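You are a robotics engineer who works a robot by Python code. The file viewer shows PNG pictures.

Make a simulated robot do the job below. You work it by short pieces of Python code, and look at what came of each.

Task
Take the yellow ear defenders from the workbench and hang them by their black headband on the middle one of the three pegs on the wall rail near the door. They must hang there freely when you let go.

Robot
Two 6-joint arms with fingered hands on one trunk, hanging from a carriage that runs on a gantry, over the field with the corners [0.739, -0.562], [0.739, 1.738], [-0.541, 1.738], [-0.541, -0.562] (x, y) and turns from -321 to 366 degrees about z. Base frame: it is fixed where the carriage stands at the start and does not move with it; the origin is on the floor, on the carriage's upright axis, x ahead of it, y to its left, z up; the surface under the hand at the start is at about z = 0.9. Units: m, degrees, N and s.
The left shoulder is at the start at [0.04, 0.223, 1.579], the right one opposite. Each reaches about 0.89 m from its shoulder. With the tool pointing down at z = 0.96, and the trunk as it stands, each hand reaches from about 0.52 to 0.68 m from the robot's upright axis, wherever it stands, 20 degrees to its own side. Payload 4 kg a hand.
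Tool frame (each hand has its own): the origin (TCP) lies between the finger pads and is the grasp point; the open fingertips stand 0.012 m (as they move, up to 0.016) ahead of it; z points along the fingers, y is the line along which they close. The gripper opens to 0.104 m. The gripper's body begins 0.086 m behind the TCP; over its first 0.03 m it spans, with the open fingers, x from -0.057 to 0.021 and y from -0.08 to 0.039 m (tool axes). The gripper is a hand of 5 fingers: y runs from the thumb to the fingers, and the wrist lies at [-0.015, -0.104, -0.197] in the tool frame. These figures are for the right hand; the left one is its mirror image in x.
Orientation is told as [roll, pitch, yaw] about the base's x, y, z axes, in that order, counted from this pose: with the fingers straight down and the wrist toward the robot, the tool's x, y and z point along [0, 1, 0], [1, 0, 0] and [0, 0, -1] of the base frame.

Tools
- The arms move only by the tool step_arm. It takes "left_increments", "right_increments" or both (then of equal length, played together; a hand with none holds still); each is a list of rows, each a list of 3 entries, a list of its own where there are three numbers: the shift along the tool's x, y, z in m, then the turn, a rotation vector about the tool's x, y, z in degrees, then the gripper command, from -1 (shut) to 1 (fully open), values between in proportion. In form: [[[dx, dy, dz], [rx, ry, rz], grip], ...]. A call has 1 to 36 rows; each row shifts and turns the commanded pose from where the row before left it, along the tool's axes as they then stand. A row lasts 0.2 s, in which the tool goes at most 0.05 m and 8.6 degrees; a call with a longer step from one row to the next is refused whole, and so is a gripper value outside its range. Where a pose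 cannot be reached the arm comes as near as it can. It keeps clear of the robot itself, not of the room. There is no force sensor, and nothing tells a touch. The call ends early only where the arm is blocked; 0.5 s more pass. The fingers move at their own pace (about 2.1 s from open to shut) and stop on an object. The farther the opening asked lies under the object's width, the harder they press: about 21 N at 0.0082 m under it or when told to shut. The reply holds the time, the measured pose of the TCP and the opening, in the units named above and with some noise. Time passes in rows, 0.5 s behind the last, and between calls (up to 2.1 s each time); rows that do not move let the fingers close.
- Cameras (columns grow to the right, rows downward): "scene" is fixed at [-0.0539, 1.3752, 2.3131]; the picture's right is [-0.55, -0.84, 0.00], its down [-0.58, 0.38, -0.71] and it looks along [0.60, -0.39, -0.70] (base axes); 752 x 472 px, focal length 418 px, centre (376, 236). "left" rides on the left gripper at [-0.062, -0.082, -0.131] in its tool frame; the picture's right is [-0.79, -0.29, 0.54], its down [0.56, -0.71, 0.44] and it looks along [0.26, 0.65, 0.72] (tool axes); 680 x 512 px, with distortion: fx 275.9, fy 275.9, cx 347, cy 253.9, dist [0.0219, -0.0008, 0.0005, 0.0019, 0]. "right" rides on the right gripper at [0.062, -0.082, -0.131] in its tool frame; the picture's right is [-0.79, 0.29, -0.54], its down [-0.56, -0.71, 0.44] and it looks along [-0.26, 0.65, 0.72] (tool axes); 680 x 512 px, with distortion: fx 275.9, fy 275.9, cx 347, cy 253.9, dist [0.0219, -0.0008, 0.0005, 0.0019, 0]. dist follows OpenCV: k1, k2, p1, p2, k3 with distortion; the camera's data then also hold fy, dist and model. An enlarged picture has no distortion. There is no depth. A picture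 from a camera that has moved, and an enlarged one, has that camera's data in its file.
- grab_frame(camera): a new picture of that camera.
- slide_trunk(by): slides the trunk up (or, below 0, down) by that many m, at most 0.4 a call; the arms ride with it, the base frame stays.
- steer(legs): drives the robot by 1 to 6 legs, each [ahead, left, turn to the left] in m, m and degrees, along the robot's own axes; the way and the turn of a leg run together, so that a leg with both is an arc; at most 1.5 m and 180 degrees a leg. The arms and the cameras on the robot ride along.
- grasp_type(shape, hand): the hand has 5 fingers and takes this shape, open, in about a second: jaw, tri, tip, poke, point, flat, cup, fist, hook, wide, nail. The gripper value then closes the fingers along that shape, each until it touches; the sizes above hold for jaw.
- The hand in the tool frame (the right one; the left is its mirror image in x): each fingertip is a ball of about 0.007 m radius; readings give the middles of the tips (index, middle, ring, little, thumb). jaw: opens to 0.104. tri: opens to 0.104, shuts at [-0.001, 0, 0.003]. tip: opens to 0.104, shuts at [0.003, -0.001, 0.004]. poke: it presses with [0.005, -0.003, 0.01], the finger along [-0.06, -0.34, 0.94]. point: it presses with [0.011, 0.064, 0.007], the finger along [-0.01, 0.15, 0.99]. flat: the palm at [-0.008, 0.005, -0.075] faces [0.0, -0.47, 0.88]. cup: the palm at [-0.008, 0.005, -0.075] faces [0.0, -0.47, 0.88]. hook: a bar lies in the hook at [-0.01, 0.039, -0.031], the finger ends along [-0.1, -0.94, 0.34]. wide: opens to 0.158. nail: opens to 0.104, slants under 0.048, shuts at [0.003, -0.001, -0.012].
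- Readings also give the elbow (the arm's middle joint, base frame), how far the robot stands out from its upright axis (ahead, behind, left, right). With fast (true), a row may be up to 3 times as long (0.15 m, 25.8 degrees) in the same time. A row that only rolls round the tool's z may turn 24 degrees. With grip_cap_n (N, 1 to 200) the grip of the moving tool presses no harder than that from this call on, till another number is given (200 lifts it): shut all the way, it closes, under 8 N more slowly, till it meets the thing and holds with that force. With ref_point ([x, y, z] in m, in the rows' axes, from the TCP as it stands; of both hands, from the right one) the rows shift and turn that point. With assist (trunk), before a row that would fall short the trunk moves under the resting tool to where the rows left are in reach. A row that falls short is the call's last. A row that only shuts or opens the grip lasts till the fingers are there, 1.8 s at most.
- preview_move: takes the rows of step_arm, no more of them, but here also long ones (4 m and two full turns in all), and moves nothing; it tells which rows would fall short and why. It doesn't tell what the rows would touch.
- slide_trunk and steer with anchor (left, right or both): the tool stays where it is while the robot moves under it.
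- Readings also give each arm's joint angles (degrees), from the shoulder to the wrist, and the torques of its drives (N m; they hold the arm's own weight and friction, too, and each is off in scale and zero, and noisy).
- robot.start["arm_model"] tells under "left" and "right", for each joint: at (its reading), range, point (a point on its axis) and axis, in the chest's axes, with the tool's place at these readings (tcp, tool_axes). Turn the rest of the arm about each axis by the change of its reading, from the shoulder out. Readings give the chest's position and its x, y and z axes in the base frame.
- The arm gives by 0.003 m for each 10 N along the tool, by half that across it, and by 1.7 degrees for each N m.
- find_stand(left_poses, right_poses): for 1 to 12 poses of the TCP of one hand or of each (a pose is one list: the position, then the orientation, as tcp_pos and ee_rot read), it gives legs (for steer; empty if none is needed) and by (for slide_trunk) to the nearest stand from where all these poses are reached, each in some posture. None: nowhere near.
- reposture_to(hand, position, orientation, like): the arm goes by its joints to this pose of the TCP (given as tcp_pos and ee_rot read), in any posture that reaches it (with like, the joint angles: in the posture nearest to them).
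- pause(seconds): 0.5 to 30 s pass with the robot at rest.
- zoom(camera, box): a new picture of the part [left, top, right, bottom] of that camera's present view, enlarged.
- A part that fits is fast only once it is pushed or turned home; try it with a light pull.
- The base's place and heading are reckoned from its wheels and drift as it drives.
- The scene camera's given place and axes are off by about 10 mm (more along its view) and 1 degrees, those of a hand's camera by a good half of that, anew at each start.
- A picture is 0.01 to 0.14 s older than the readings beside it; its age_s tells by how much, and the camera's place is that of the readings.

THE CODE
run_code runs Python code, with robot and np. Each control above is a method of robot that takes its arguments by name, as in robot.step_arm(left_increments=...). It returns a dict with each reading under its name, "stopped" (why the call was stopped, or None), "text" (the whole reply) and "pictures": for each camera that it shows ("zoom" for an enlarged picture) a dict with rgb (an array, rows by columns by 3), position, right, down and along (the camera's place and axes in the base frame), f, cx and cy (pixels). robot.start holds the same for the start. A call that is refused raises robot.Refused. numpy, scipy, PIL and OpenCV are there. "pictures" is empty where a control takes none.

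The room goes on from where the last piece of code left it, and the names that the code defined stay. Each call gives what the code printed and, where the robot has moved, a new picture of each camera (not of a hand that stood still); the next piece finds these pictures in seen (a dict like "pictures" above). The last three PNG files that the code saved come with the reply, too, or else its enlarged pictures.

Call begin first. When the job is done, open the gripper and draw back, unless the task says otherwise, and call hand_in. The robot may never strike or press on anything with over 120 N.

Request:
begin()

```text
The code runs in /workdir/runs/start0.
time: 0.0
left_tcp_pos: [0.5924, 0.4239, 1.1688]
left_ee_rot: [0.0, 0.0, 0.1]
left_finger_gap: 0.1039
left_shape: jaw
left_fingertips: [[-0.0107, 0.0589, 0.0037], [0.0101, 0.0591, 0.0039], [0.0307, 0.0587, -0.0004], [0.0553, 0.0544, -0.0178], [0.0001, -0.0587, 0.0021]]
left_joint angles: [22.1, 22.9, 0.0, 85.8, 23.3, -71.2, -1.7]
left_joint torques: [20.53, 6.06, -0.21, 6.35, -0.74, 0.83, 0.06]
left_elbow: [0.1858, 0.3563, 1.2995]
right_tcp_pos: [0.3904, -0.4525, 1.1686]
right_ee_rot: [0.0, 0.0, 0.0]
right_finger_gap: 0.1037
right_shape: jaw
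right_fingertips: [[0.0109, 0.0576, 0.0028], [-0.0106, 0.0589, 0.0037], [-0.0309, 0.059, 0.0], [-0.0542, 0.0557, -0.0176], [0.0005, -0.059, 0.0016]]
right_joint angles: [-41.5, 76.8, 0.0, 119.3, 20.6, -33.6, 59.2]
right_joint torques: [6.0, 12.03, 0.26, 2.99, -1.01, 0.36, 0.0]
right_elbow: [0.0121, -0.5603, 1.5026]
trunk travel left (down, up): [-0.752, 0.048]
robot x, y, heading: [-0.0008, -0.0051, 0.1]
stands out: [0.668, 0.094, 0.487, 0.633]
chest position: [0.0001, 0.0002, 1.5798]
chest axes: [[1.0, 0.0, 0.0], [0.0, 1.0, 0.0], [0.0, 0.0, 1.0]]
at 0 s; pictures: scene, right, left
```

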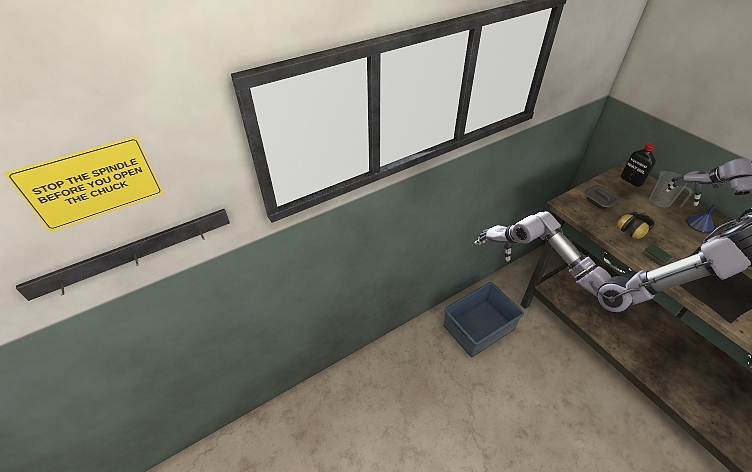

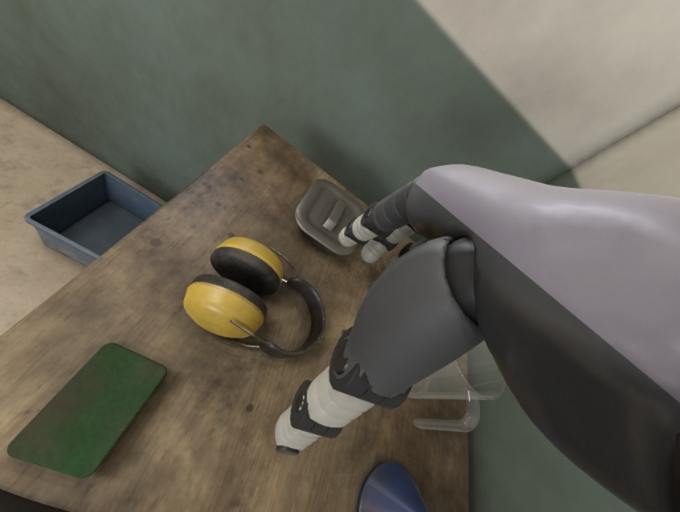

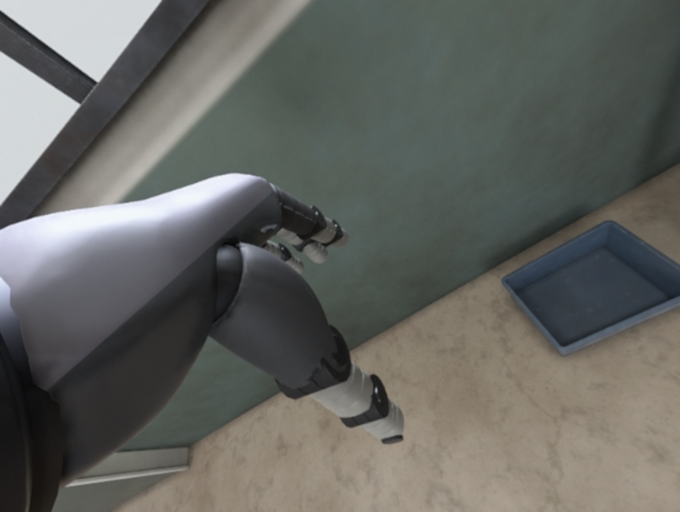

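```python
import json
from PIL import Image
print(robot.start.keys())
print(robot.start['arm_model'])
P0=robot.start['pictures']
for k,v in P0.items():
    print(k,{a:b for a,b in v.items() if a!='rgb'})
z1=robot.zoom(camera='scene',box=[0,180,250,337])
z2=robot.zoom(camera='scene',box=[560,130,752,300])
z3=robot.zoom(camera='right',box=[160,200,360,380])
for z in (z1,z2,z3):
    print({a:b for a,b in z['pictures']['zoom'].items() if a!='rgb'}, z['pictures']['zoom']['rgb'].shape)
```

```text
dict_keys(['stopped', 'text', 'time', 'left_tcp_pos', 'left_ee_rot', 'left_finger_gap', 'left_shape', 'left_fingertips', 'left_joint angles', 'left_joint torques', 'left_elbow', 'right_tcp_pos', 'right_ee_rot', 'right_finger_gap', 'right_shape', 'right_fingertips', 'right_joint angles', 'right_joint torques', 'right_elbow', 'trunk travel left (down, up)', 'robot x, y, heading', 'stands out', 'chest position', 'chest axes', 'pictures', 'arm_model'])
{'left': {'at': [22.14, 22.86, 0.0, 85.77, 23.34, -71.21, -1.67], 'range': [[-66.0, 170.0], [-23.0, 147.0], [0.0, 0.0], [2.0, 144.0], [-164.0, 164.0], [-115.0, 115.0], [-172.0, 172.0]], 'point': [[0.04, 0.1524, 0.0], [0.04, 0.223, 0.0], [0.0758, 0.2631, -0.0881], [0.1875, 0.3567, -0.2823], [0.2898, 0.3712, -0.278], [0.4877, 0.4398, -0.2134], [0.5208, 0.4398, -0.2573]], 'axis': [[0.0, -1.0, 0.0], [0.9263, 0.0, 0.3768], [0.0, 0.0, 0.0], [0.1464, -0.9214, -0.3599], [-0.9494, -0.0287, -0.3128], [0.0243, -0.9995, 0.0179], [-0.6023, -0.0004, 0.7982]], 'slides': [False, False, False, False, False, False, False], 'tcp': [0.5922, 0.4249, -0.4106], 'tool_axes': [[-0.001, 1.0, -0.0003], [1.0, 0.001, 0.0007], [0.0007, -0.0003, -1.0]]}, 'right': {'at': [-41.46, 76.82, 0.0, 119.25, 20.59, -33.64, 59.19], 'range': [[-66.0, 170.0], [-23.0, 147.0], [0.0,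 0.0], [2.0, 144.0], [-164.0, 164.0], [-115.0, 115.0], [-172.0, 172.0]], 'point': [[0.04, -0.1523, 0.0], [0.04, -0.223, 0.0], [0.0244, -0.3235, -0.0176], [0.0107, -0.5581, -0.0788], [0.0897, -0.5367, -0.142], [0.2855, -0.4688, -0.2134], [0.3186, -0.4688, -0.2573]], 'axis': [[0.0, -1.0, 0.0], [-0.7494, 0.0, 0.6621], [0.0, 0.0, 0.0], [0.6446, -0.2281, 0.7297], [0.7276, 0.4758, -0.4941], [0.6859, -0.5122, 0.5169], [0.6018, 0.0001, -0.7986]], 'slides': [False, False, False, False, False, False, False], 'tcp': [0.3899, -0.4538, -0.4107], 'tool_axes': [[0.0, 1.0, 0.0001], [1.0, 0.0, 0.0], [0.0, 0.0001, -1.0]]}}
scene {'position': array([-0.0539,  1.3752,  2.3131]), 'right': array([-0.5494, -0.8356,  0.    ]), 'down': array([-0.5847,  0.3844, -0.7144]), 'along': array([ 0.5969, -0.3925, -0.6997]), 'f': 418.1, 'cx': 376.0, 'cy': 236.0, 'age_s': 0.033}
right {'position': array([ 0.3088, -0.3923,  1.3008]), 'right': array([ 0.2889, -0.7889,  0.5424]), 'down': array([-0.7066, -0.5581, -0.4352]), 'along': array([ 0.6461, -0.2576, -0.7186]), 'f': 275.9, 'cx': 347.0, 'cy': 253.9, 'fy': 275.9, 'dist': array([ 0.0219, -0.0008,  0.0005,  0.0019,  0.    ]), 'model': 'radial', 'age_s': 0.04}
left {'position': array([0.5107, 0.3636, 1.2996]), 'right': array([-0.2878, -0.7889, -0.543 ]), 'down': array([-0.7068,  0.5576, -0.4354]), 'along': array([ 0.6462,  0.2584, -0.7181]), 'f': 275.9, 'cx': 347.0, 'cy': 253.9, 'fy': 275.9, 'dist': array([ 0.0219, -0.0008,  0.0005,  0.0019,  0.    ]), 'model': 'radial', 'age_s': 0.047}
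{'position': array([-0.0539,  1.3752,  2.3131]), 'right': array([-0.5494, -0.8356,  0.    ]), 'down': array([-0.5847,  0.3844, -0.7144]), 'along': array([ 0.5969, -0.3925, -0.6997]), 'f': 1256.9, 'cx': 1130.4, 'cy': 168.4, 'age_s': 0.033} (472, 752, 3)
{'position': array([-0.0539,  1.3752,  2.3131]), 'right': array([-0.5494, -0.8356,  0.    ]), 'down': array([-0.5847,  0.3844, -0.7144]), 'along': array([ 0.5969, -0.3925, -0.6997]), 'f': 1160.8, 'cx': -292.0, 'cy': 294.3, 'age_s': 0.033} (472, 752, 3)
{'position': array([ 0.3088, -0.3923,  1.3008]), 'right': array([ 0.2889, -0.7889,  0.5424]), 'down': array([-0.7066, -0.5581, -0.4352]), 'along': array([ 0.6461, -0.2576, -0.7186]), 'f': 789.5, 'cx': 587.0, 'cy': 154.1, 'age_s': 0.04} (513, 680, 3)
at 0 s; pictures: 002_zoom.png, 003_zoom.png, 004_zoom.png
```

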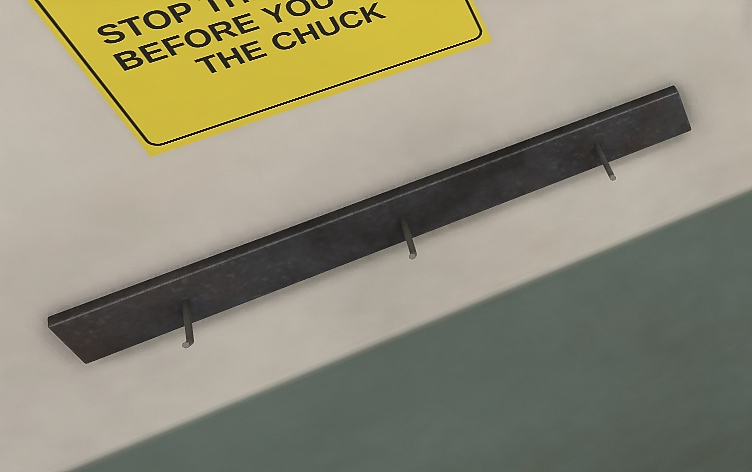

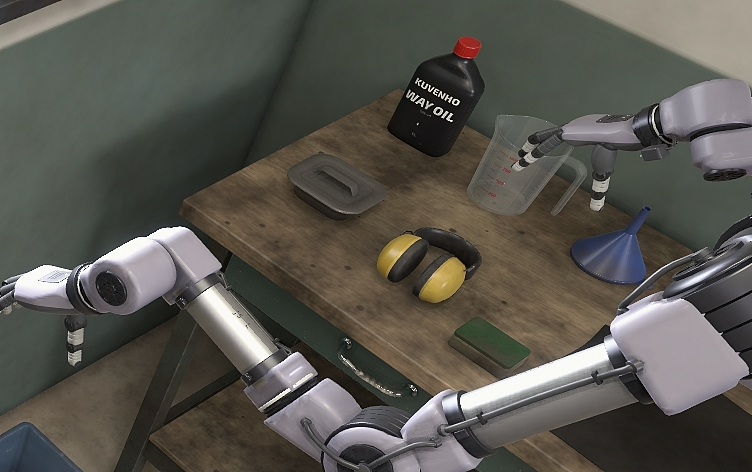

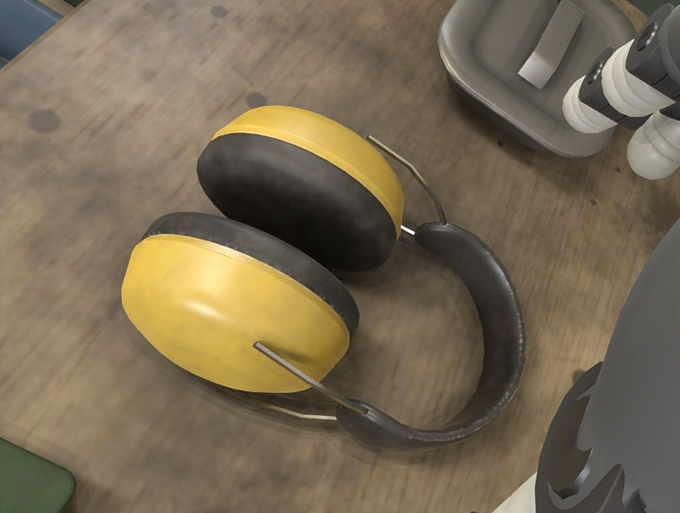

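```python
import cv2
from scipy.spatial.transform import Rotation as Rot
np.set_printoptions(precision=4,suppress=True)
def ray(c,u,v):
    if 'dist' in c and c['dist'] is not None:
        K=np.array([[c['f'],0,c['cx']],[0,c.get('fy',c['f']),c['cy']],[0,0,1]])
        p=cv2.undistortPoints(np.array([[[u,v]]],float),K,np.array(c['dist'],float))[0,0]
    else: p=[(u-c['cx'])/c['f'],(v-c['cy'])/c['f']]
    d=np.array(c['right'])*p[0]+np.array(c['down'])*p[1]+np.array(c['along'])
    return np.array(c['position']),d/np.linalg.norm(d)
def onp(c,u,v,val,ax=2):
    o,d=ray(c,u,v); return o+d*(val-o[ax])/d[ax]
def tri(*obs):
    A=np.zeros((3,3));b=np.zeros(3);rs=[]
    for c,u,v in obs:
        o,d=ray(c,u,v);M=np.eye(3)-np.outer(d,d);A+=M;b+=M@o;rs.append((o,M))
    p=np.linalg.solve(A,b)
    return p,np.array([np.linalg.norm(M@(p-o)) for o,M in rs])
def proj(c,p):
    p=np.array(p,float)-c['position']
    x,y,z=p@c['right'],p@c['down'],p@c['along']
    x/=z;y/=z
    if 'dist' in c and c['dist'] is not None:
        k1,k2,p1,p2,k3=c['dist'];r2=x*x+y*y
        f=1+k1*r2+k2*r2*r2
        x,y=x*f+2*p1*x*y+p2*(r2+2*x*x),y*f+p1*(r2+2*y*y)+2*p2*x*y
    return np.array([c['cx']+c['f']*x,c['cy']+c['f']*y])
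Z1,Z2,Z3=[z['pictures']['zoom'] for z in (z1,z2,z3)]
R0=P0['right'];S0=P0['scene']
print('bench corner',tri((Z2,183,200),(R0,264,124)))
print('wire end near',tri((Z2,465,268),(Z3,257,345)))
print('tin handle',tri((Z2,353,191),(Z3,530,80)))
for n,uv in dict(apex=(519,365),end1=(345,405),end2=(445,225),b1=(440,432),b2=(510,280)).items():
    print(n,onp(Z3,*uv,0.94))
for n,uv in dict(cupn=(230,300),cupf=(300,170)).items():
    print(n,onp(Z3,*uv,0.94))
# wall base
for uv in [(150,470),(300,382),(440,302)]:
    print('floor/wall',onp(S0,*uv,0))
print(onp(P0['left'],360,343,0),onp(P0['left'],660,177,0),onp(P0['left'],190,446,0))
print('scene hand l',proj(S0,robot.start['left_tcp_pos']))
```

```text
bench corner (array([ 0.8326, -0.2591,  0.9253]), array([0.019, 0.019]))
wire end near (array([ 0.4125, -0.409 ,  1.0215]), array([0.009, 0.009]))
tin handle (array([ 0.6446, -0.4662,  0.9809]), array([0.0202, 0.0202]))
apex [ 0.4858 -0.5309  0.94  ]
end1 [ 0.4262 -0.4604  0.94  ]
end2 [ 0.5327 -0.4623  0.94  ]
b1 [ 0.4362 -0.5062  0.94  ]
b2 [ 0.5256 -0.508   0.94  ]
cupn [ 0.4418 -0.3937  0.94  ]
cupf [ 0.5144 -0.3853  0.94  ]
floor/wall [1.1381 1.9523 0.    ]
floor/wall [1.1465 1.116  0.    ]
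floor/wall [1.1433 0.0664 0.    ]
[1.1065 0.9534 0.    ] [ 1.0773 -0.4611 -0.    ] [1.1017 2.3438 0.    ]
scene hand l [493.8928 255.8128]
at 0 s; pictures: none, as the robot has not moved
```

```python
for uv in [(186,303),(406,223),(599,146)]:
    print('peg base',onp(Z1,*uv,1.09,0))
for uv in [(187,345),(413,256),(613,178)]:
    print('peg tip',onp(Z1,*uv,1.03,0))
for uv in [(49,322),(87,362),(678,90),(691,128)]:
    print('rail',onp(Z1,*uv,1.09,0))
z4=robot.zoom(camera='scene',box=[110,235,170,280])
z5=robot.zoom(camera='scene',box=[605,200,665,250])
```

```text
peg base [1.09   1.7092 1.3756]
peg base [1.09   1.5115 1.3719]
peg base [1.09   1.3124 1.3771]
peg tip [1.03   1.7127 1.3777]
peg tip [1.03   1.5138 1.379 ]
peg tip [1.03   1.3148 1.3794]
rail [1.09   1.8031 1.4112]
rail [1.09   1.8033 1.3512]
rail [1.09   1.2159 1.4114]
rail [1.09   1.2155 1.3547]
at 0 s; pictures: 005_zoom.png, 006_zoom.png
```

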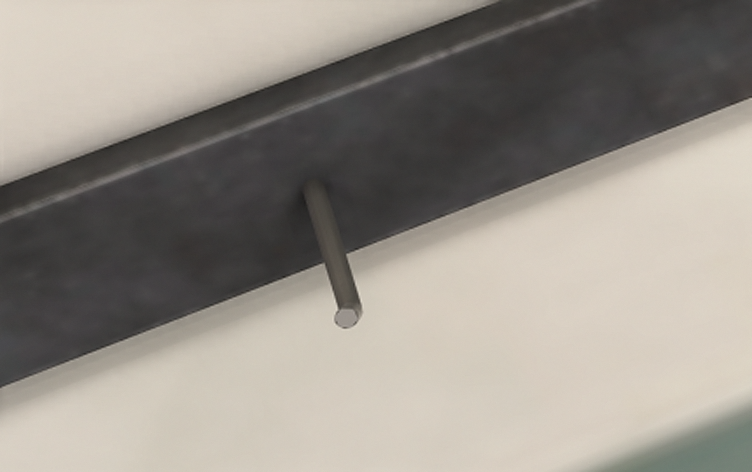

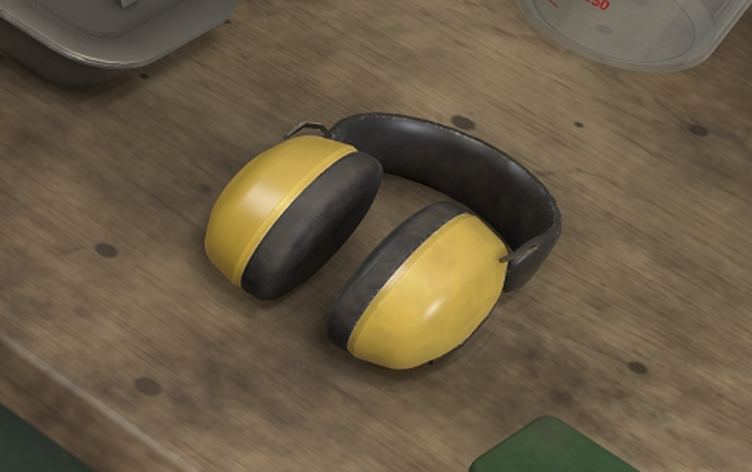

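```python
RB=np.array([[0,1,0],[1,0,0],[0,0,-1.]]).T
def e2R(e): return Rot.from_euler('xyz',e,degrees=True).as_matrix()@RB
def R2e(R): return Rot.from_matrix(R@RB.T).as_euler('xyz',degrees=True)
ST=dict(robot.start)
GRIP={'left':1.0,'right':1.0}
def upd(r):
    for k,v in r.items():
        if k not in('pictures','text'): ST[k]=v
    return r
def pose(h): return np.array(ST[h+'_tcp_pos'],float),e2R(ST[h+'_ee_rot'])
def rows_to(p0,R0_,p1,R1,g,step=0.03,ang=6):
    rv=Rot.from_matrix(R0_.T@R1).as_rotvec()
    n=int(max(1,np.ceil(np.linalg.norm(p1-p0)/step),np.ceil(np.degrees(np.linalg.norm(rv))/ang)))
    rows=[];R=R0_.copy();dR=Rot.from_rotvec(rv/n).as_matrix()
    for i in range(n):
        rows.append([(R.T@((p1-p0)/n)).tolist(),np.degrees(rv/n).tolist(),float(g)]);R=R@dR
    return rows
def show(h):
    print(h,np.array(ST[h+'_tcp_pos']),ST[h+'_ee_rot'],'gap',ST[h+'_finger_gap'],'q',ST[h+'_joint angles'],'elbow',ST[h+'_elbow'],'stopped',ST['stopped'])
def move(h,p=None,R=None,g=None,step=0.03,ang=6,d=None,**kw):
    p0,R0_=pose(h)
    if d is not None: p=p0+np.array(d)
    p=p0 if p is None else np.array(p,float)
    if R is None: R=R0_
    elif np.array(R).shape==(3,): R=e2R(R)
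    if g is not None: GRIP[h]=g
    rows=rows_to(p0,R0_,p,R,GRIP[h],step,ang)
    for i in range(0,len(rows),36):
        r=upd(robot.step_arm(**{h+'_increments':rows[i:i+36]},**kw))
        if r['stopped']: print(r['text']);break
    show(h)
    return r
def prev(h,p,R,step=0.05,ang=8):
    p0,R0_=pose(h)
    if np.array(R).shape==(3,): R=e2R(R)
    return robot.preview_move(**{h+'_increments':rows_to(p0,R0_,np.array(p,float),R,GRIP[h],step,ang)})['text']
def zoom(cam,box): return robot.zoom(camera=cam,box=[int(b) for b in box])['pictures']['zoom']
def zat(cam,c,p,w=200):
    u,v=proj(c,p);H,W=c['rgb'].shape[:2];h=w*H/W
    l=np.clip(u-w/2,0,W-w);t=np.clip(v-h/2,0,H-h)
    return zoom(cam,[l,t,l+w,t+h])
ED=np.array([0.48,-0.44,0.94])
r=move('right',[0.52,-0.40,1.17],[0,0,0])
print(r['text'])
V1=zat('right',r['pictures']['right'],ED,280)
```

```text
right [ 0.5213 -0.4029  1.1707] [-0.1, 0.1, -0.1] gap 0.1037 q [8.2, 26.4, 0.0, 104.2, 23.8, -74.1, 6.7] elbow [0.1158, -0.3764, 1.2763] stopped None
time: 1.7
left_tcp_pos: [0.5922, 0.4236, 1.1685]
left_ee_rot: [0.0, 0.0, 0.1]
left_finger_gap: 0.1039
left_shape: jaw
left_fingertips: [[-0.0107, 0.0589, 0.0037], [0.0101, 0.0591, 0.0039], [0.0307, 0.0587, -0.0004], [0.0553, 0.0544, -0.0178], [0.0001, -0.0587, 0.0021]]
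left_joint angles: [22.1, 22.8, 0.0, 85.8, 23.3, -71.2, -1.7]
left_joint torques: [20.8, 6.3, -0.3, 6.39, -0.69, 0.83, 0.04]
left_elbow: [0.1858, 0.3563, 1.2995]
right_tcp_pos: [0.5213, -0.4029, 1.1707]
right_ee_rot: [-0.1, 0.1, -0.1]
right_finger_gap: 0.1037
right_shape: jaw
right_fingertips: [[0.0109, 0.0576, 0.0028], [-0.0106, 0.0589, 0.0037], [-0.0309, 0.059, 0.0], [-0.0542, 0.0557, -0.0176], [0.0005, -0.059, 0.0016]]
right_joint angles: [8.2, 26.4, 0.0, 104.2, 23.8, -74.1, 6.7]
right_joint torques: [12.59, 8.59, 0.3, 7.33, -1.0, 0.82, 0.04]
right_elbow: [0.1158, -0.3764, 1.2763]
right joints allow a turn about the tool's z of: [120.0, -100.0]
trunk travel left (down, up): [-0.752, 0.048]
robot x, y, heading: [-0.0008, -0.0051, 0.1]
stands out: [0.668, 0.094, 0.487, 0.465]
chest position: [-0.0001, 0.0001, 1.5798]
chest axes: [[1.0, -0.0001, -0.0002], [0.0001, 1.0, -0.0002], [0.0002, 0.0002, 1.0]]
Traceback (most recent call last):
  File "code4", line 45, in <module>
    V1=zat('right',r['pictures']['right'],ED,280)
                   ~~~~~~~~~~~~~^^^^^^^^^
KeyError: 'right'
at 2 s; pictures: scene, right
```

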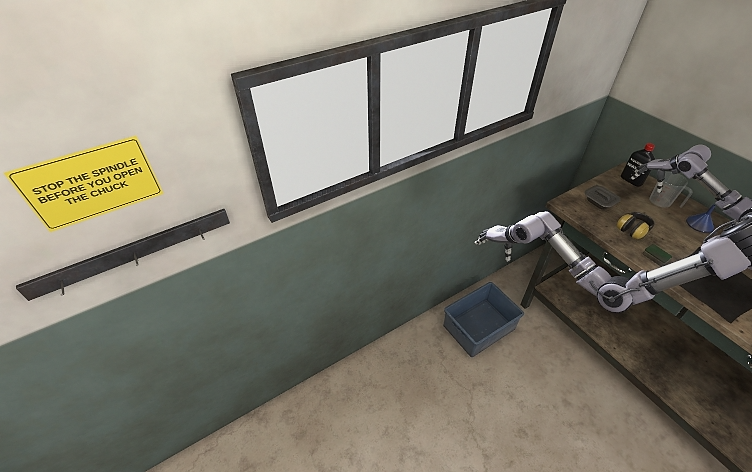

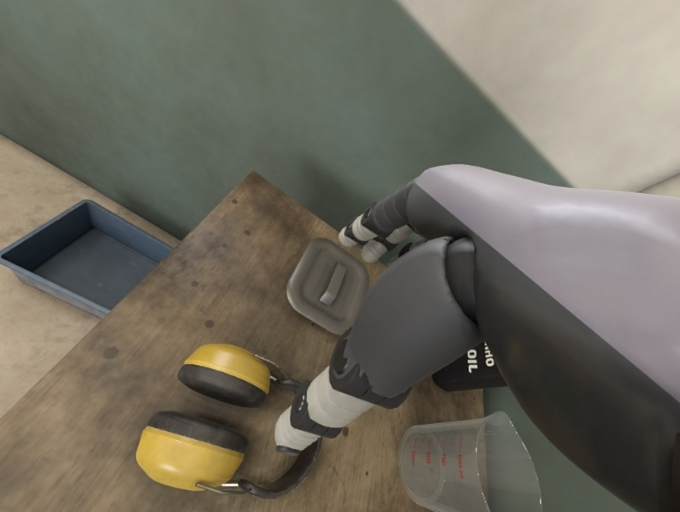

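```python
def grab(cam): return robot.grab_frame(camera=cam)['pictures'][cam]
def zat(cam,p,w=200):
    c=grab(cam)
    u,v=proj(c,p);H,W=c['rgb'].shape[:2];h=w*H/W
    l=np.clip(u-w/2,0,W-w);t=np.clip(v-h/2,0,H-h)
    return zoom(cam,[l,t,l+w,t+h])
def save(c,n): Image.fromarray(c['rgb']).save(n+'.png')
V1=zat('right',ED,260);save(V1,'V1')
move('right',[0.47,-0.52,1.13],[0,0,0])
V2=zat('right',ED,280);save(V2,'V2')
move('right',[0.56,-0.50,1.15],[0,15,0])
V3=zat('right',ED,280);save(V3,'V3')
```

```text
right [ 0.4648 -0.518   1.1294] [0.0, -0.1, 0.3] gap 0.1038 q [-6.3, 48.2, 0.0, 97.5, 43.8, -51.9, 6.7] elbow [0.0447, -0.4791, 1.3481] stopped None
right [ 0.5635 -0.5004  1.1511] [0.2, 15.2, 0.0] gap 0.1038 q [31.3, 28.3, 0.0, 68.3, 28.4, -80.2, -10.2] elbow [0.2241, -0.387, 1.3381] stopped None
at 5 s; pictures: scene, right, V1.png, V2.png, V3.png
```

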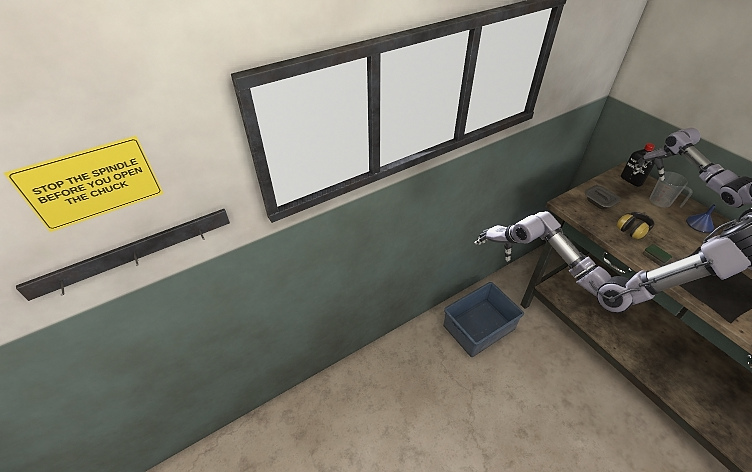

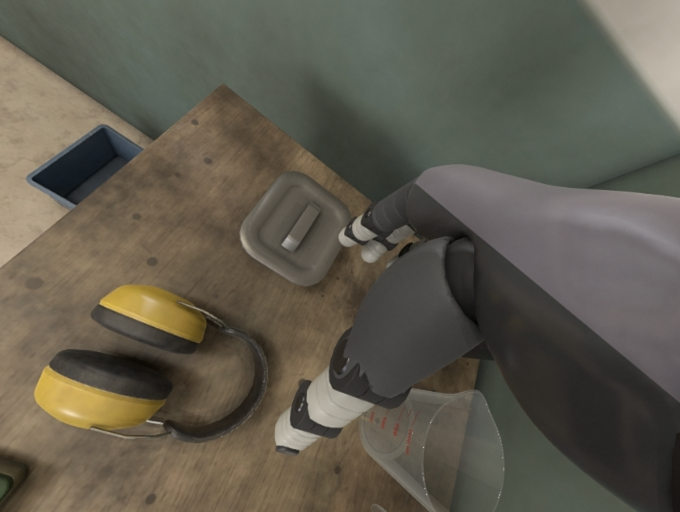

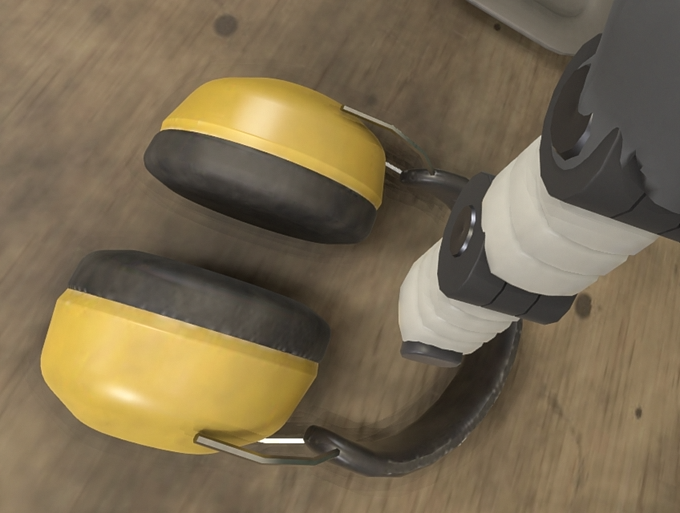

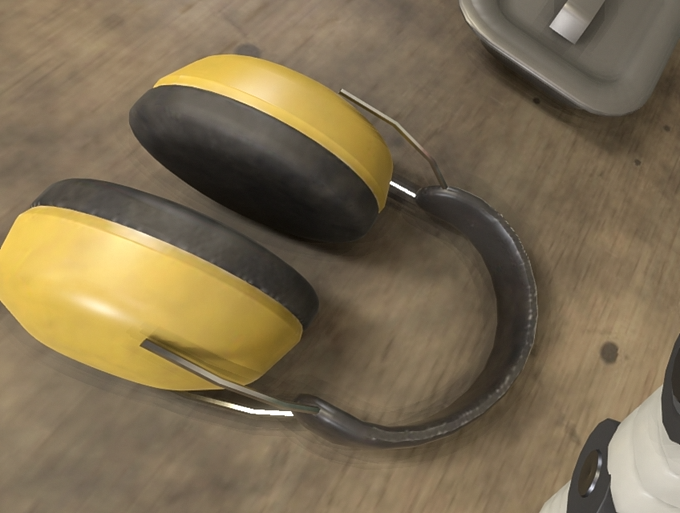

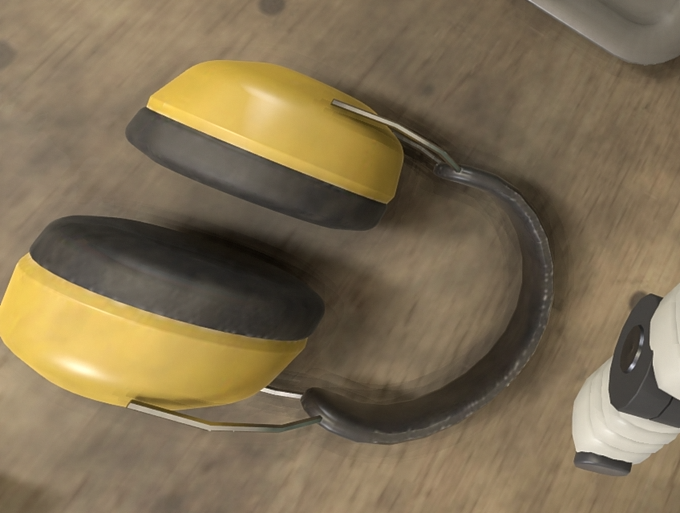

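```python
print('wire near',tri((Z3,256,345),(V1,196,438),(V2,143,343),(V3,129,404)))
print('wire far',tri((Z3,369,137),(V1,343,108),(V2,342,92),(V3,333,102)))
print('wire far band',tri((Z3,445,222),(V2,445,187),(V3,459,169)))
print('wire near band',tri((Z3,368,412),(V1,338,453),(V2,318,410),(V3,320,419)))
print('knot',tri((Z3,237,104),(V1,225,25),(V2,248,52),(V3,272,4)))
print('knot2',tri((Z3,580,378),(V1,583,305),(V2,609,352),(V3,638,300)))
# orthographic projections
def ortho(c,z,x0=0.38,x1=0.60,y0=-0.57,y1=-0.31,s=2500):
    xs=np.arange(x1,x0,-1/s);ys=np.arange(y1,y0,-1/s)
    X,Y=np.meshgrid(xs,ys,indexing='ij')
    p=np.stack([X,Y,np.full_like(X,z)],-1)-c['position']
    w=p@c['along'];u=c['cx']+c['f']*(p@c['right'])/w;v=c['cy']+c['f']*(p@c['down'])/w
    im=cv2.remap(c['rgb'],u.astype('f4'),v.astype('f4'),cv2.INTER_LINEAR)
    for x in np.arange(np.ceil(x0*50)/50,x1,0.02):
        r=int((x1-x)*s);cv2.line(im,(0,r),(im.shape[1],r),(0,255,255),1);cv2.putText(im,'%.2f'%x,(0,r-2),0,0.4,(255,255,255))
    for y in np.arange(np.ceil(y0*50)/50,y1,0.02):
        r=int((y1-y)*s);cv2.line(im,(r,0),(r,im.shape[0]),(0,255,255),1);cv2.putText(im,'%.2f'%y,(r+2,10),0,0.4,(255,255,255))
    return im
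Image.fromarray(np.hstack([ortho(V2,0.94),ortho(V3,0.94)])).save('o.png')
print(V1['position'],V2['position'],V3['position'])
```

```text
wire near (array([ 0.4191, -0.4107,  0.9721]), array([0.001 , 0.0007, 0.0011, 0.0008]))
wire far (array([ 0.5314, -0.4022,  0.9713]), array([0.0009, 0.0008, 0.0008, 0.0007]))
wire far band (array([ 0.5332, -0.4608,  0.9412]), array([0.0005, 0.0014, 0.0009]))
wire near band (array([ 0.4273, -0.4697,  0.9422]), array([0.001 , 0.0008, 0.0011, 0.0008]))
knot (array([ 0.562 , -0.3394,  0.888 ]), array([0.005 , 0.0029, 0.0031, 0.0019]))
knot2 (array([ 0.5194, -0.5866,  0.8972]), array([0.0007, 0.001 , 0.001 , 0.001 ]))
[ 0.44   -0.3405  1.3018] [ 0.3826 -0.4561  1.2605] [ 0.519  -0.4384  1.2983]
at 5 s; pictures: o.png
```

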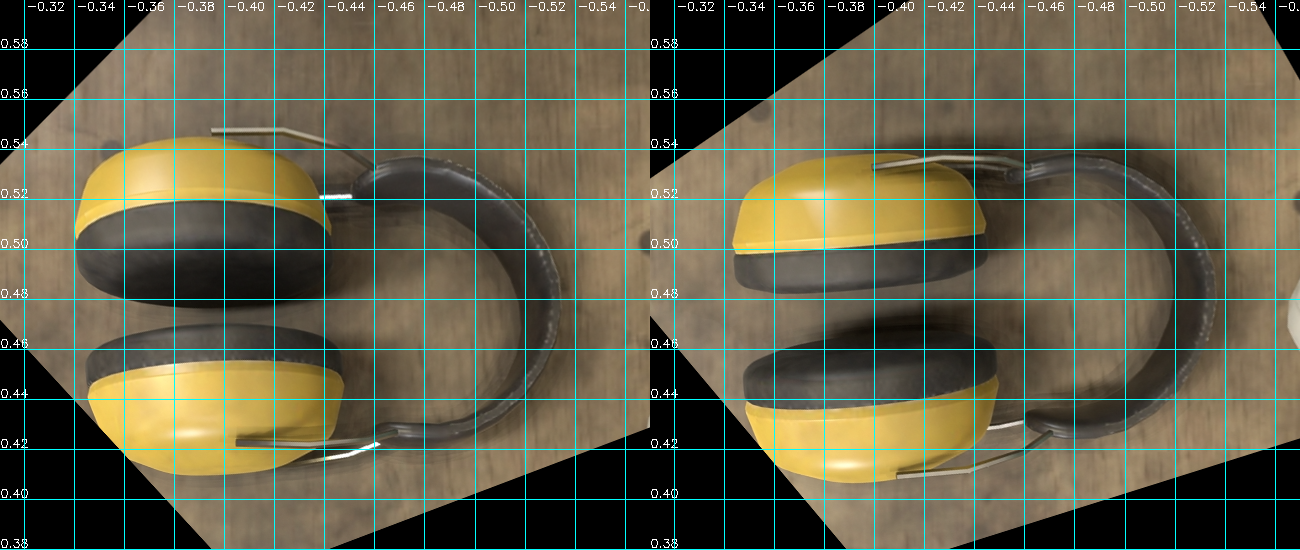

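```python
print('low wire near',tri((Z3,300,415),(V2,250,412)))
print('band end near',tri((V1,305,433),(V2,294,403),(V3,302,397)))
print('band end far',tri((Z3,415,236),(V1,401,177),(V2,417,196),(V3,435,171)))
Image.fromarray(np.vstack([np.hstack([ortho(c,z) for c in (V2,V3,Z3)]) for z in (0.935,0.90)])).save('o.png')
print(prev('right',[0.474,-0.395,0.93],[0,0,4.3]))
print(prev('right',[0.62,-0.2,1.25],[-90,0,90]))
print(robot.find_stand(right_poses=[[1.06,1.51,1.25,-90,0,90],[0.9,1.51,1.28,-90,0,90]])['text'])
```

```text
low wire near (array([ 0.4199, -0.4482,  0.9185]), array([0.0002, 0.0002]))
band end near (array([ 0.428 , -0.46  ,  0.9237]), array([0.0008, 0.0003, 0.001 ]))
band end far (array([ 0.5285, -0.4528,  0.9226]), array([0.0015, 0.0006, 0.0019, 0.001 ]))
every row is in reach
right fingertips at the last pose, as now bent (base frame): [[0.532, -0.38, 0.925], [0.535, -0.401, 0.924], [0.536, -0.422, 0.928], [0.534, -0.446, 0.947], [0.416, -0.4, 0.926]]
every row is in reach
right fingertips at the last pose, as now bent (base frame): [[0.624, -0.142, 1.238], [0.625, -0.141, 1.259], [0.621, -0.141, 1.28], [0.603, -0.145, 1.304], [0.622, -0.259, 1.249]]
legs: [[0.375, 1.05, 0.0], [0.0, 0.0, 60.0]]
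by: -0.2
at 5 s; pictures: scene, o.png
```

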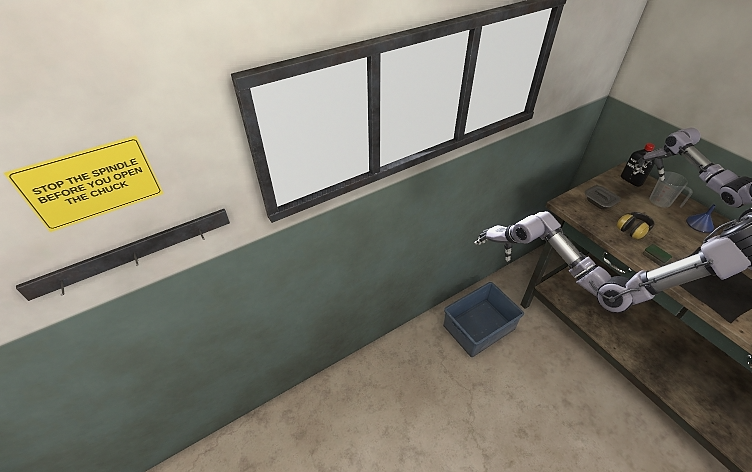

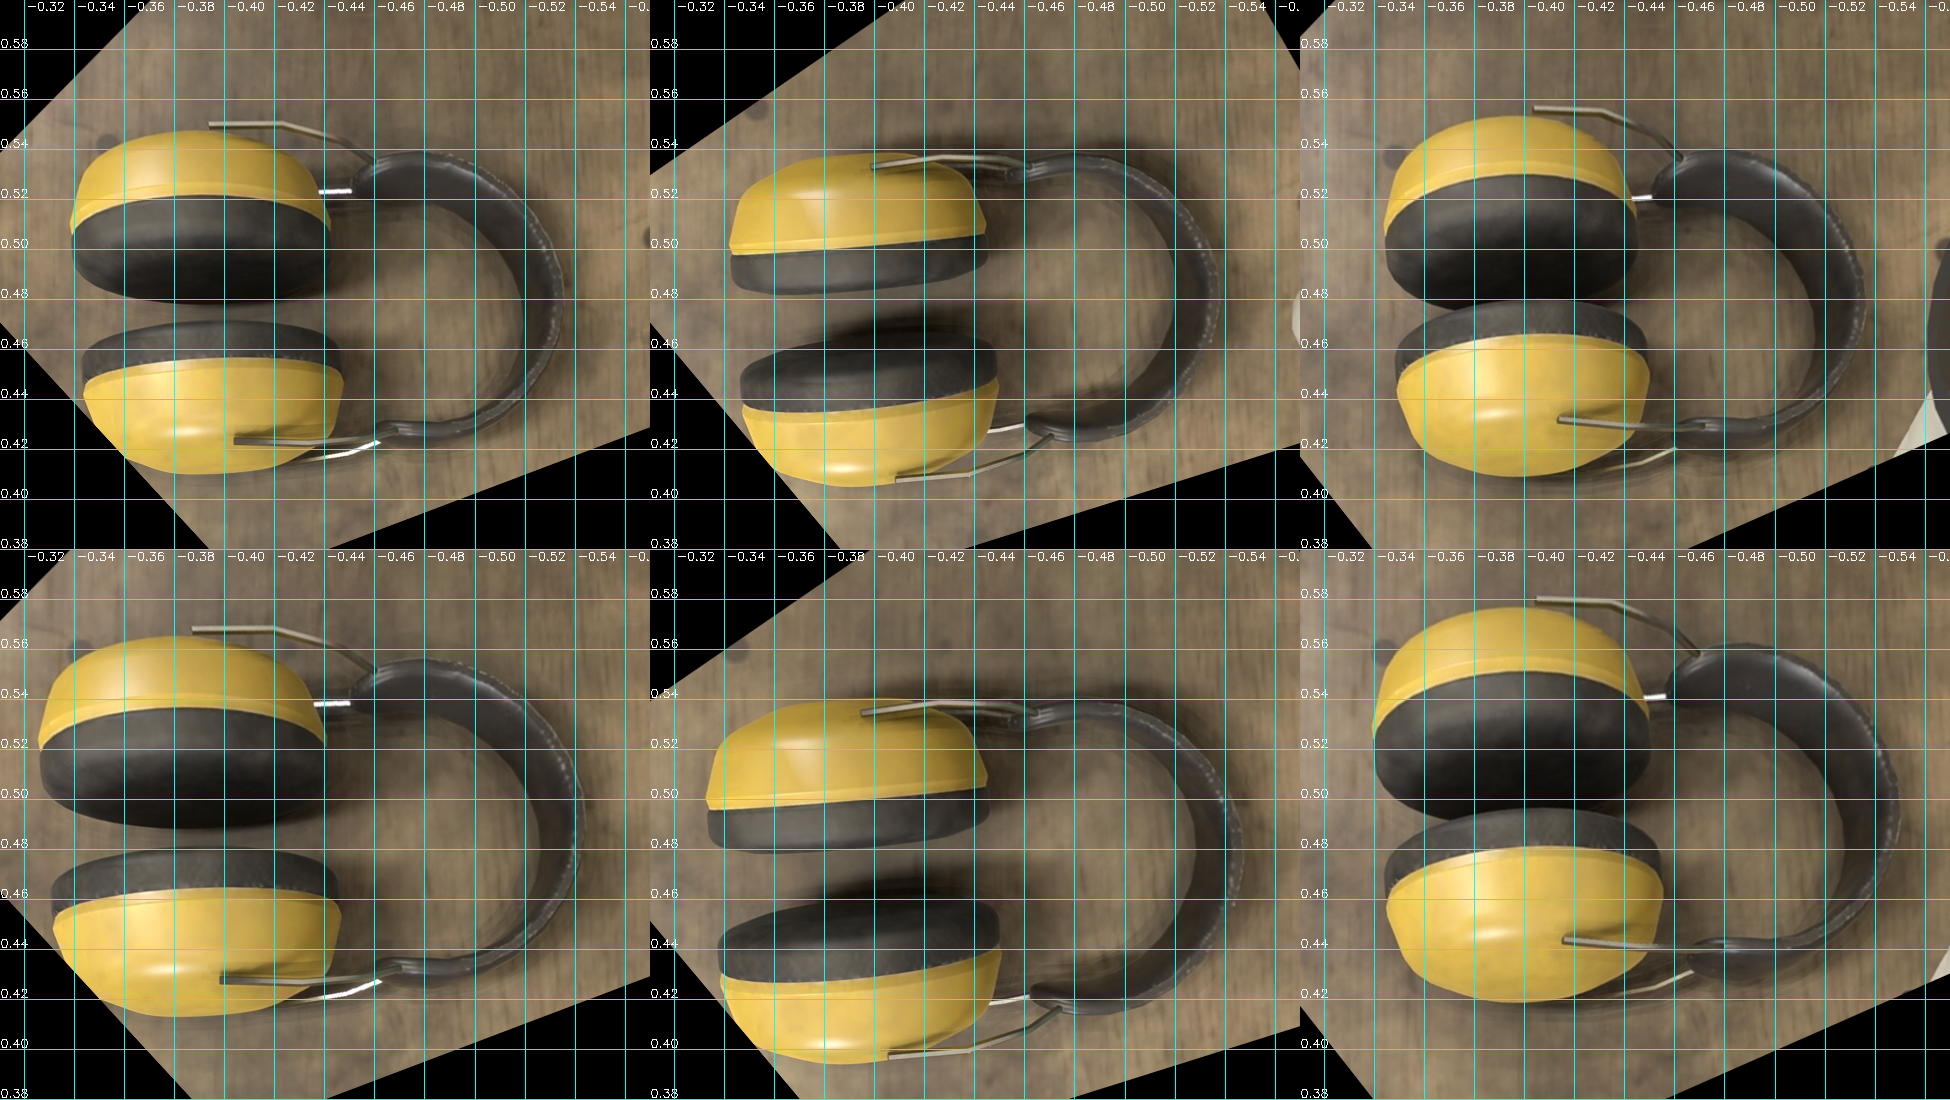

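```python
move('right',[0.474,-0.405,1.10],[8,0,4.3])
r=upd(robot.grasp_type(shape='wide',hand='right'))
print(ST['right_fingertips'],ST['right_finger_gap'])
move('right',g=0.65)
upd(robot.pause(seconds=0.7))
print(ST['right_fingertips'],ST['right_finger_gap'])
move('right',g=1)
upd(robot.pause(seconds=0.7))
print(ST['right_fingertips'],ST['right_finger_gap'])
V4=zat('right',[0.474,-0.41,0.94],330)
```

```text
right [ 0.4724 -0.4046  1.0988] [8.0, -0.4, 4.1] gap 0.1038 q [-3.4, 32.8, 0.0, 101.3, 39.0, -58.5, 3.3] elbow [0.0524, -0.4095, 1.2895] stopped None
[[0.0143, 0.0838, -0.0163], [-0.0102, 0.0839, -0.0156], [-0.0343, 0.0823, -0.0162], [-0.0588, 0.0734, -0.0332], [-0.0002, -0.085, -0.0139]] 0.1572
right [ 0.4724 -0.4048  1.0986] [8.1, -0.3, 4.2] gap 0.1286 q [-3.2, 32.9, 0.0, 101.2, 39.2, -58.6, 3.3] elbow [0.0556, -0.4085, 1.2896] stopped None
[[0.0125, 0.0715, -0.0047], [-0.0099, 0.0729, -0.0036], [-0.0319, 0.0722, -0.0082], [-0.0569, 0.0668, -0.0269], [-0.0004, -0.072, -0.0041]] 0.1277
right [ 0.4724 -0.4049  1.0986] [8.1, -0.3, 4.2] gap 0.1578 q [-3.2, 32.9, 0.0, 101.2, 39.2, -58.6, 3.3] elbow [0.0556, -0.4085, 1.2896] stopped None
[[0.0139, 0.085, -0.0174], [-0.0103, 0.0862, -0.0153], [-0.0334, 0.0867, -0.0199], [-0.0597, 0.0772, -0.0374], [-0.0004, -0.0844, -0.0145]] 0.1578
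at 11 s; pictures: scene, right, 029_zoom.png
```

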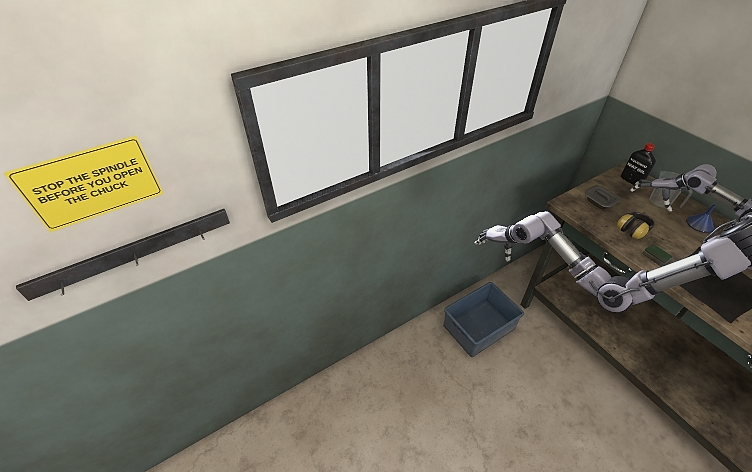

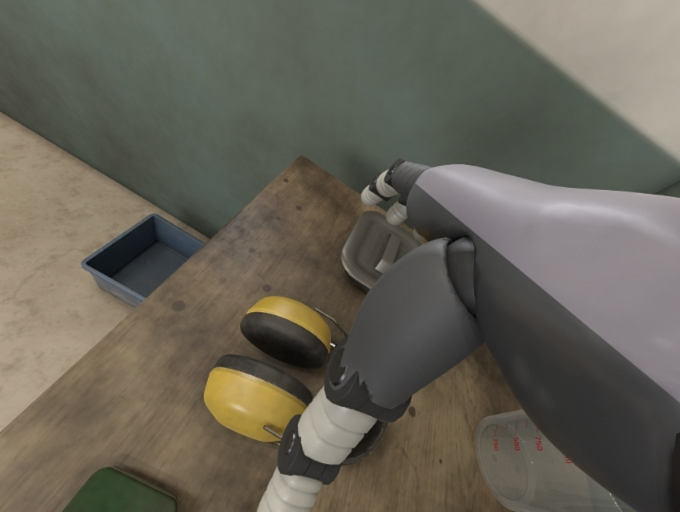

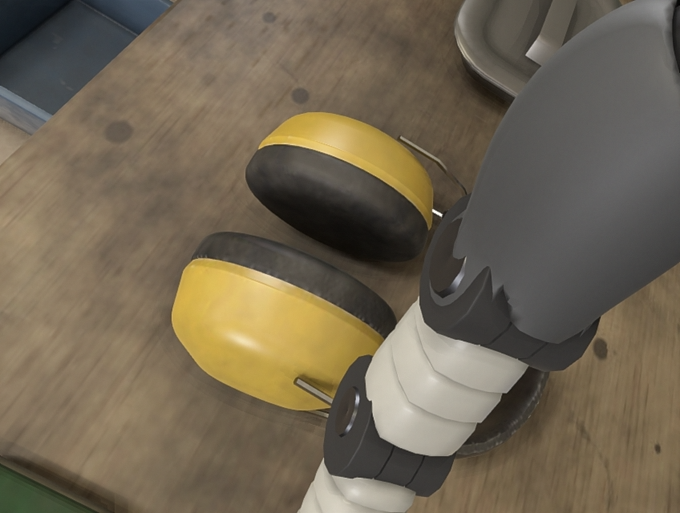

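```python
print('tin',onp(V3,640,62,0.935),onp(V3,540,8,0.935),onp(V2,465,20,0.935))
move('right',[0.4738,-0.404,0.985],[8,0,4.3],step=0.02)
c=grab('right')
def mark(c,pts,name=None,col=(255,0,0)):
    im=c['rgb'].copy()
    for p in pts:
        u,v=proj(c,p);cv2.circle(im,(int(round(u)),int(round(v))),3,col,1)
    if name: Image.fromarray(im).save(name+'.png')
    return im
p,R=pose('right')
mark(c,[p+R@np.array(t) for t in ST['right_fingertips']]+[[0.4191,-0.4107,0.9721],[0.5314,-0.4022,0.9713]],'m')
save(zoom('scene',[595,175,685,250]),'s')
```

```text
tin [ 0.6259 -0.5122  0.935 ] [ 0.6214 -0.4509  0.935 ] [ 0.6273 -0.416   0.935 ]
right [ 0.4739 -0.4037  0.9851] [7.8, 0.2, 4.3] gap 0.1578 q [1.5, 23.5, 0.0, 79.7, 39.1, -47.1, -12.6] elbow [0.0783, -0.3589, 1.2663] stopped None
at 13 s; pictures: scene, right, m.png, s.png
```

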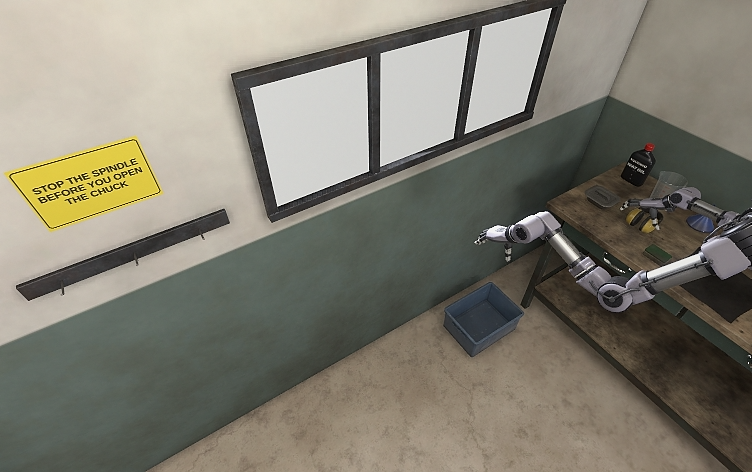

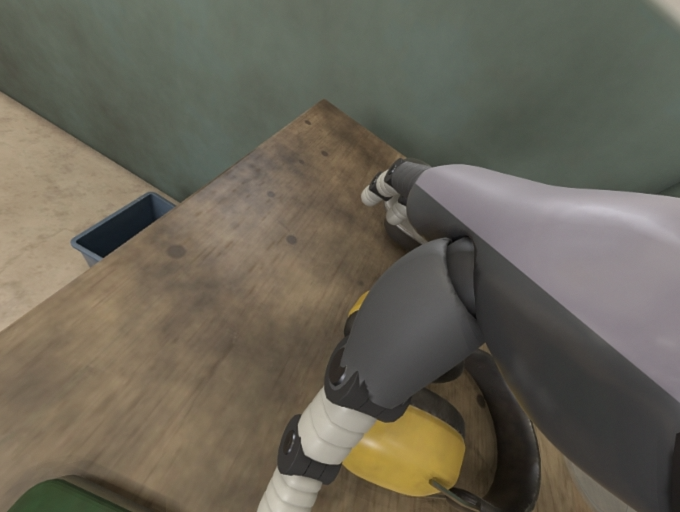

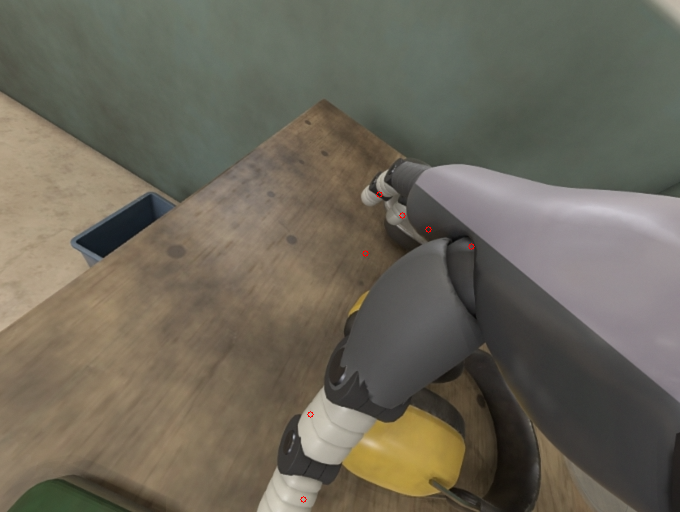

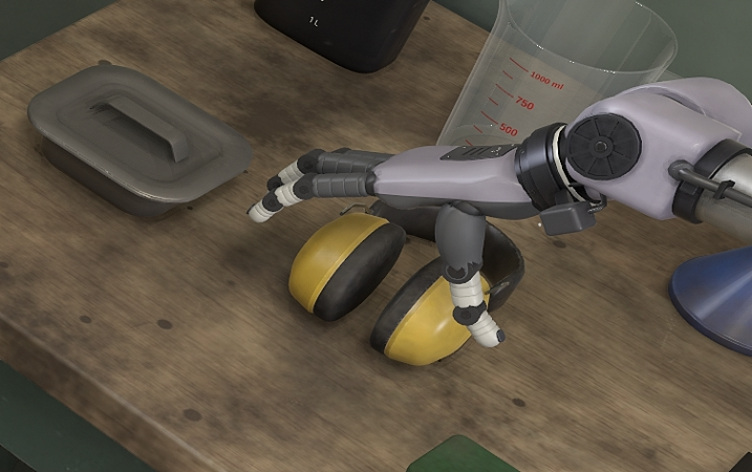

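```python
s=zoom('scene',[605,200,665,250])
Z5=z5['pictures']['zoom']
Image.fromarray(np.hstack([Z5['rgb'],s['rgb']])).save('cmp.png')
c=grab('right')
print({a:b for a,b in c.items() if a!='rgb'})
print('knots now',onp(c,291,239,0.9),onp(c,176,251,0.9),onp(c,481,400,0.9))
print('knots before',onp(V4,301,95,0.9),onp(V4,118,131,0.9),onp(V4,600,348,0.9))
print('wire near in V4',proj(V4,[0.4191,-0.4107,0.9721]),proj(V4,[0.5314,-0.4022,0.9713]))
print('wire now',onp(c,432,482,0.972))
print(ST['right_joint torques'],ST['time'])
```

```text
{'position': array([ 0.3885, -0.3681,  1.1225]), 'right': array([ 0.3518, -0.8314,  0.4301]), 'down': array([-0.6684, -0.5448, -0.5065]), 'along': array([ 0.6554, -0.1092, -0.7473]), 'f': 275.9, 'cx': 347.0, 'cy': 253.9, 'fy': 275.9, 'dist': array([ 0.0219, -0.0008,  0.0005,  0.0019,  0.    ]), 'model': 'radial', 'age_s': 0.031}
knots now [ 0.5594 -0.3436  0.9   ] [ 0.4869 -0.2776  0.9   ] [ 0.5195 -0.5866  0.9   ]
knots before [ 0.5591 -0.3446  0.9   ] [ 0.4863 -0.2777  0.9   ] [ 0.518  -0.5858  0.9   ]
wire near in V4 [293.1376 378.6145] [398.3515 135.7931]
wire now [ 0.4205 -0.4854  0.972 ]
[10.01, 8.94, 0.25, 7.18, -0.71, 0.74, 0.03] 12.8
at 13 s; pictures: cmp.png
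```

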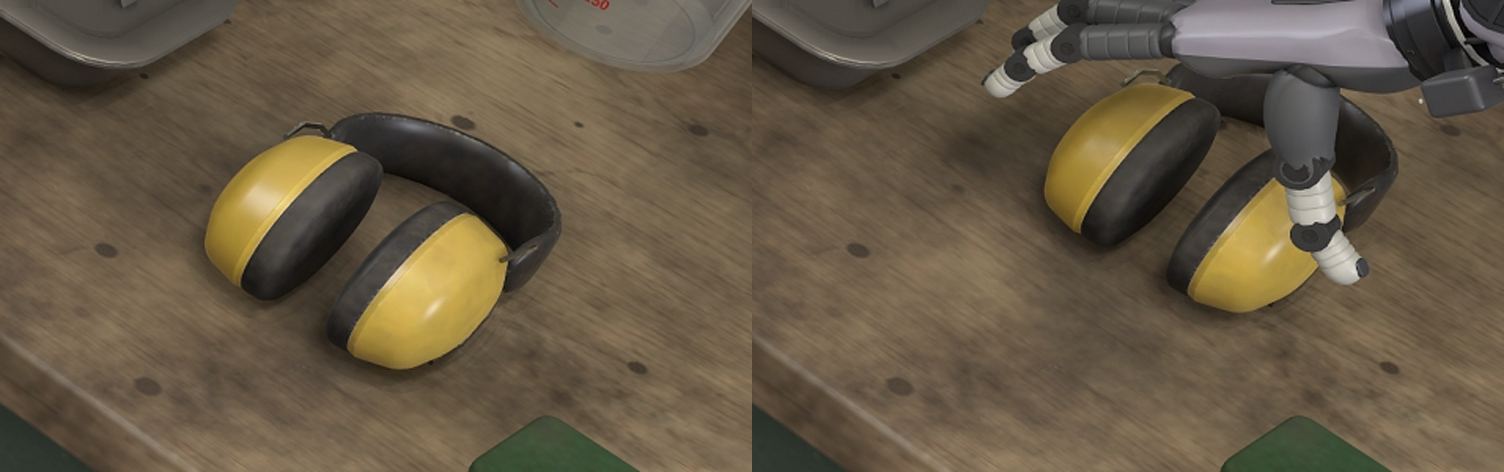

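```python
move('right',[0.474,-0.41,1.10],[8,0,4.3],step=0.02)
ED=np.array([0.48,-0.51,0.94])
move('right',[0.47,-0.56,1.13],[0,0,0])
W1=zat('right',ED,300);save(W1,'W1')
move('right',[0.53,-0.56,1.15],[0,12,0])
W2=zat('right',ED,300);save(W2,'W2')
Image.fromarray(np.hstack([ortho(c,0.94,y0=-0.65,y1=-0.39) for c in (W1,W2)])).save('o.png')
```

```text
right [ 0.4726 -0.4105  1.098 ] [7.6, 0.1, 4.1] gap 0.1578 q [-2.9, 33.5, 0.0, 100.8, 39.6, -58.9, 3.0] elbow [0.0571, -0.4094, 1.2885] stopped None
right [ 0.4754 -0.5608  1.1281] [0.5, -0.1, 0.1] gap 0.1578 q [-1.8, 50.4, 0.0, 89.0, 51.6, -50.5, -1.2] elbow [0.0636, -0.4871, 1.3594] stopped None
right [ 0.5288 -0.5628  1.1511] [-0.1, 11.8, -0.1] gap 0.1578 q [24.5, 38.1, 0.0, 71.3, 39.6, -74.8, -11.8] elbow [0.1802, -0.4355, 1.3448] stopped None
at 17 s; pictures: scene, right, W1.png, W2.png, o.png
```

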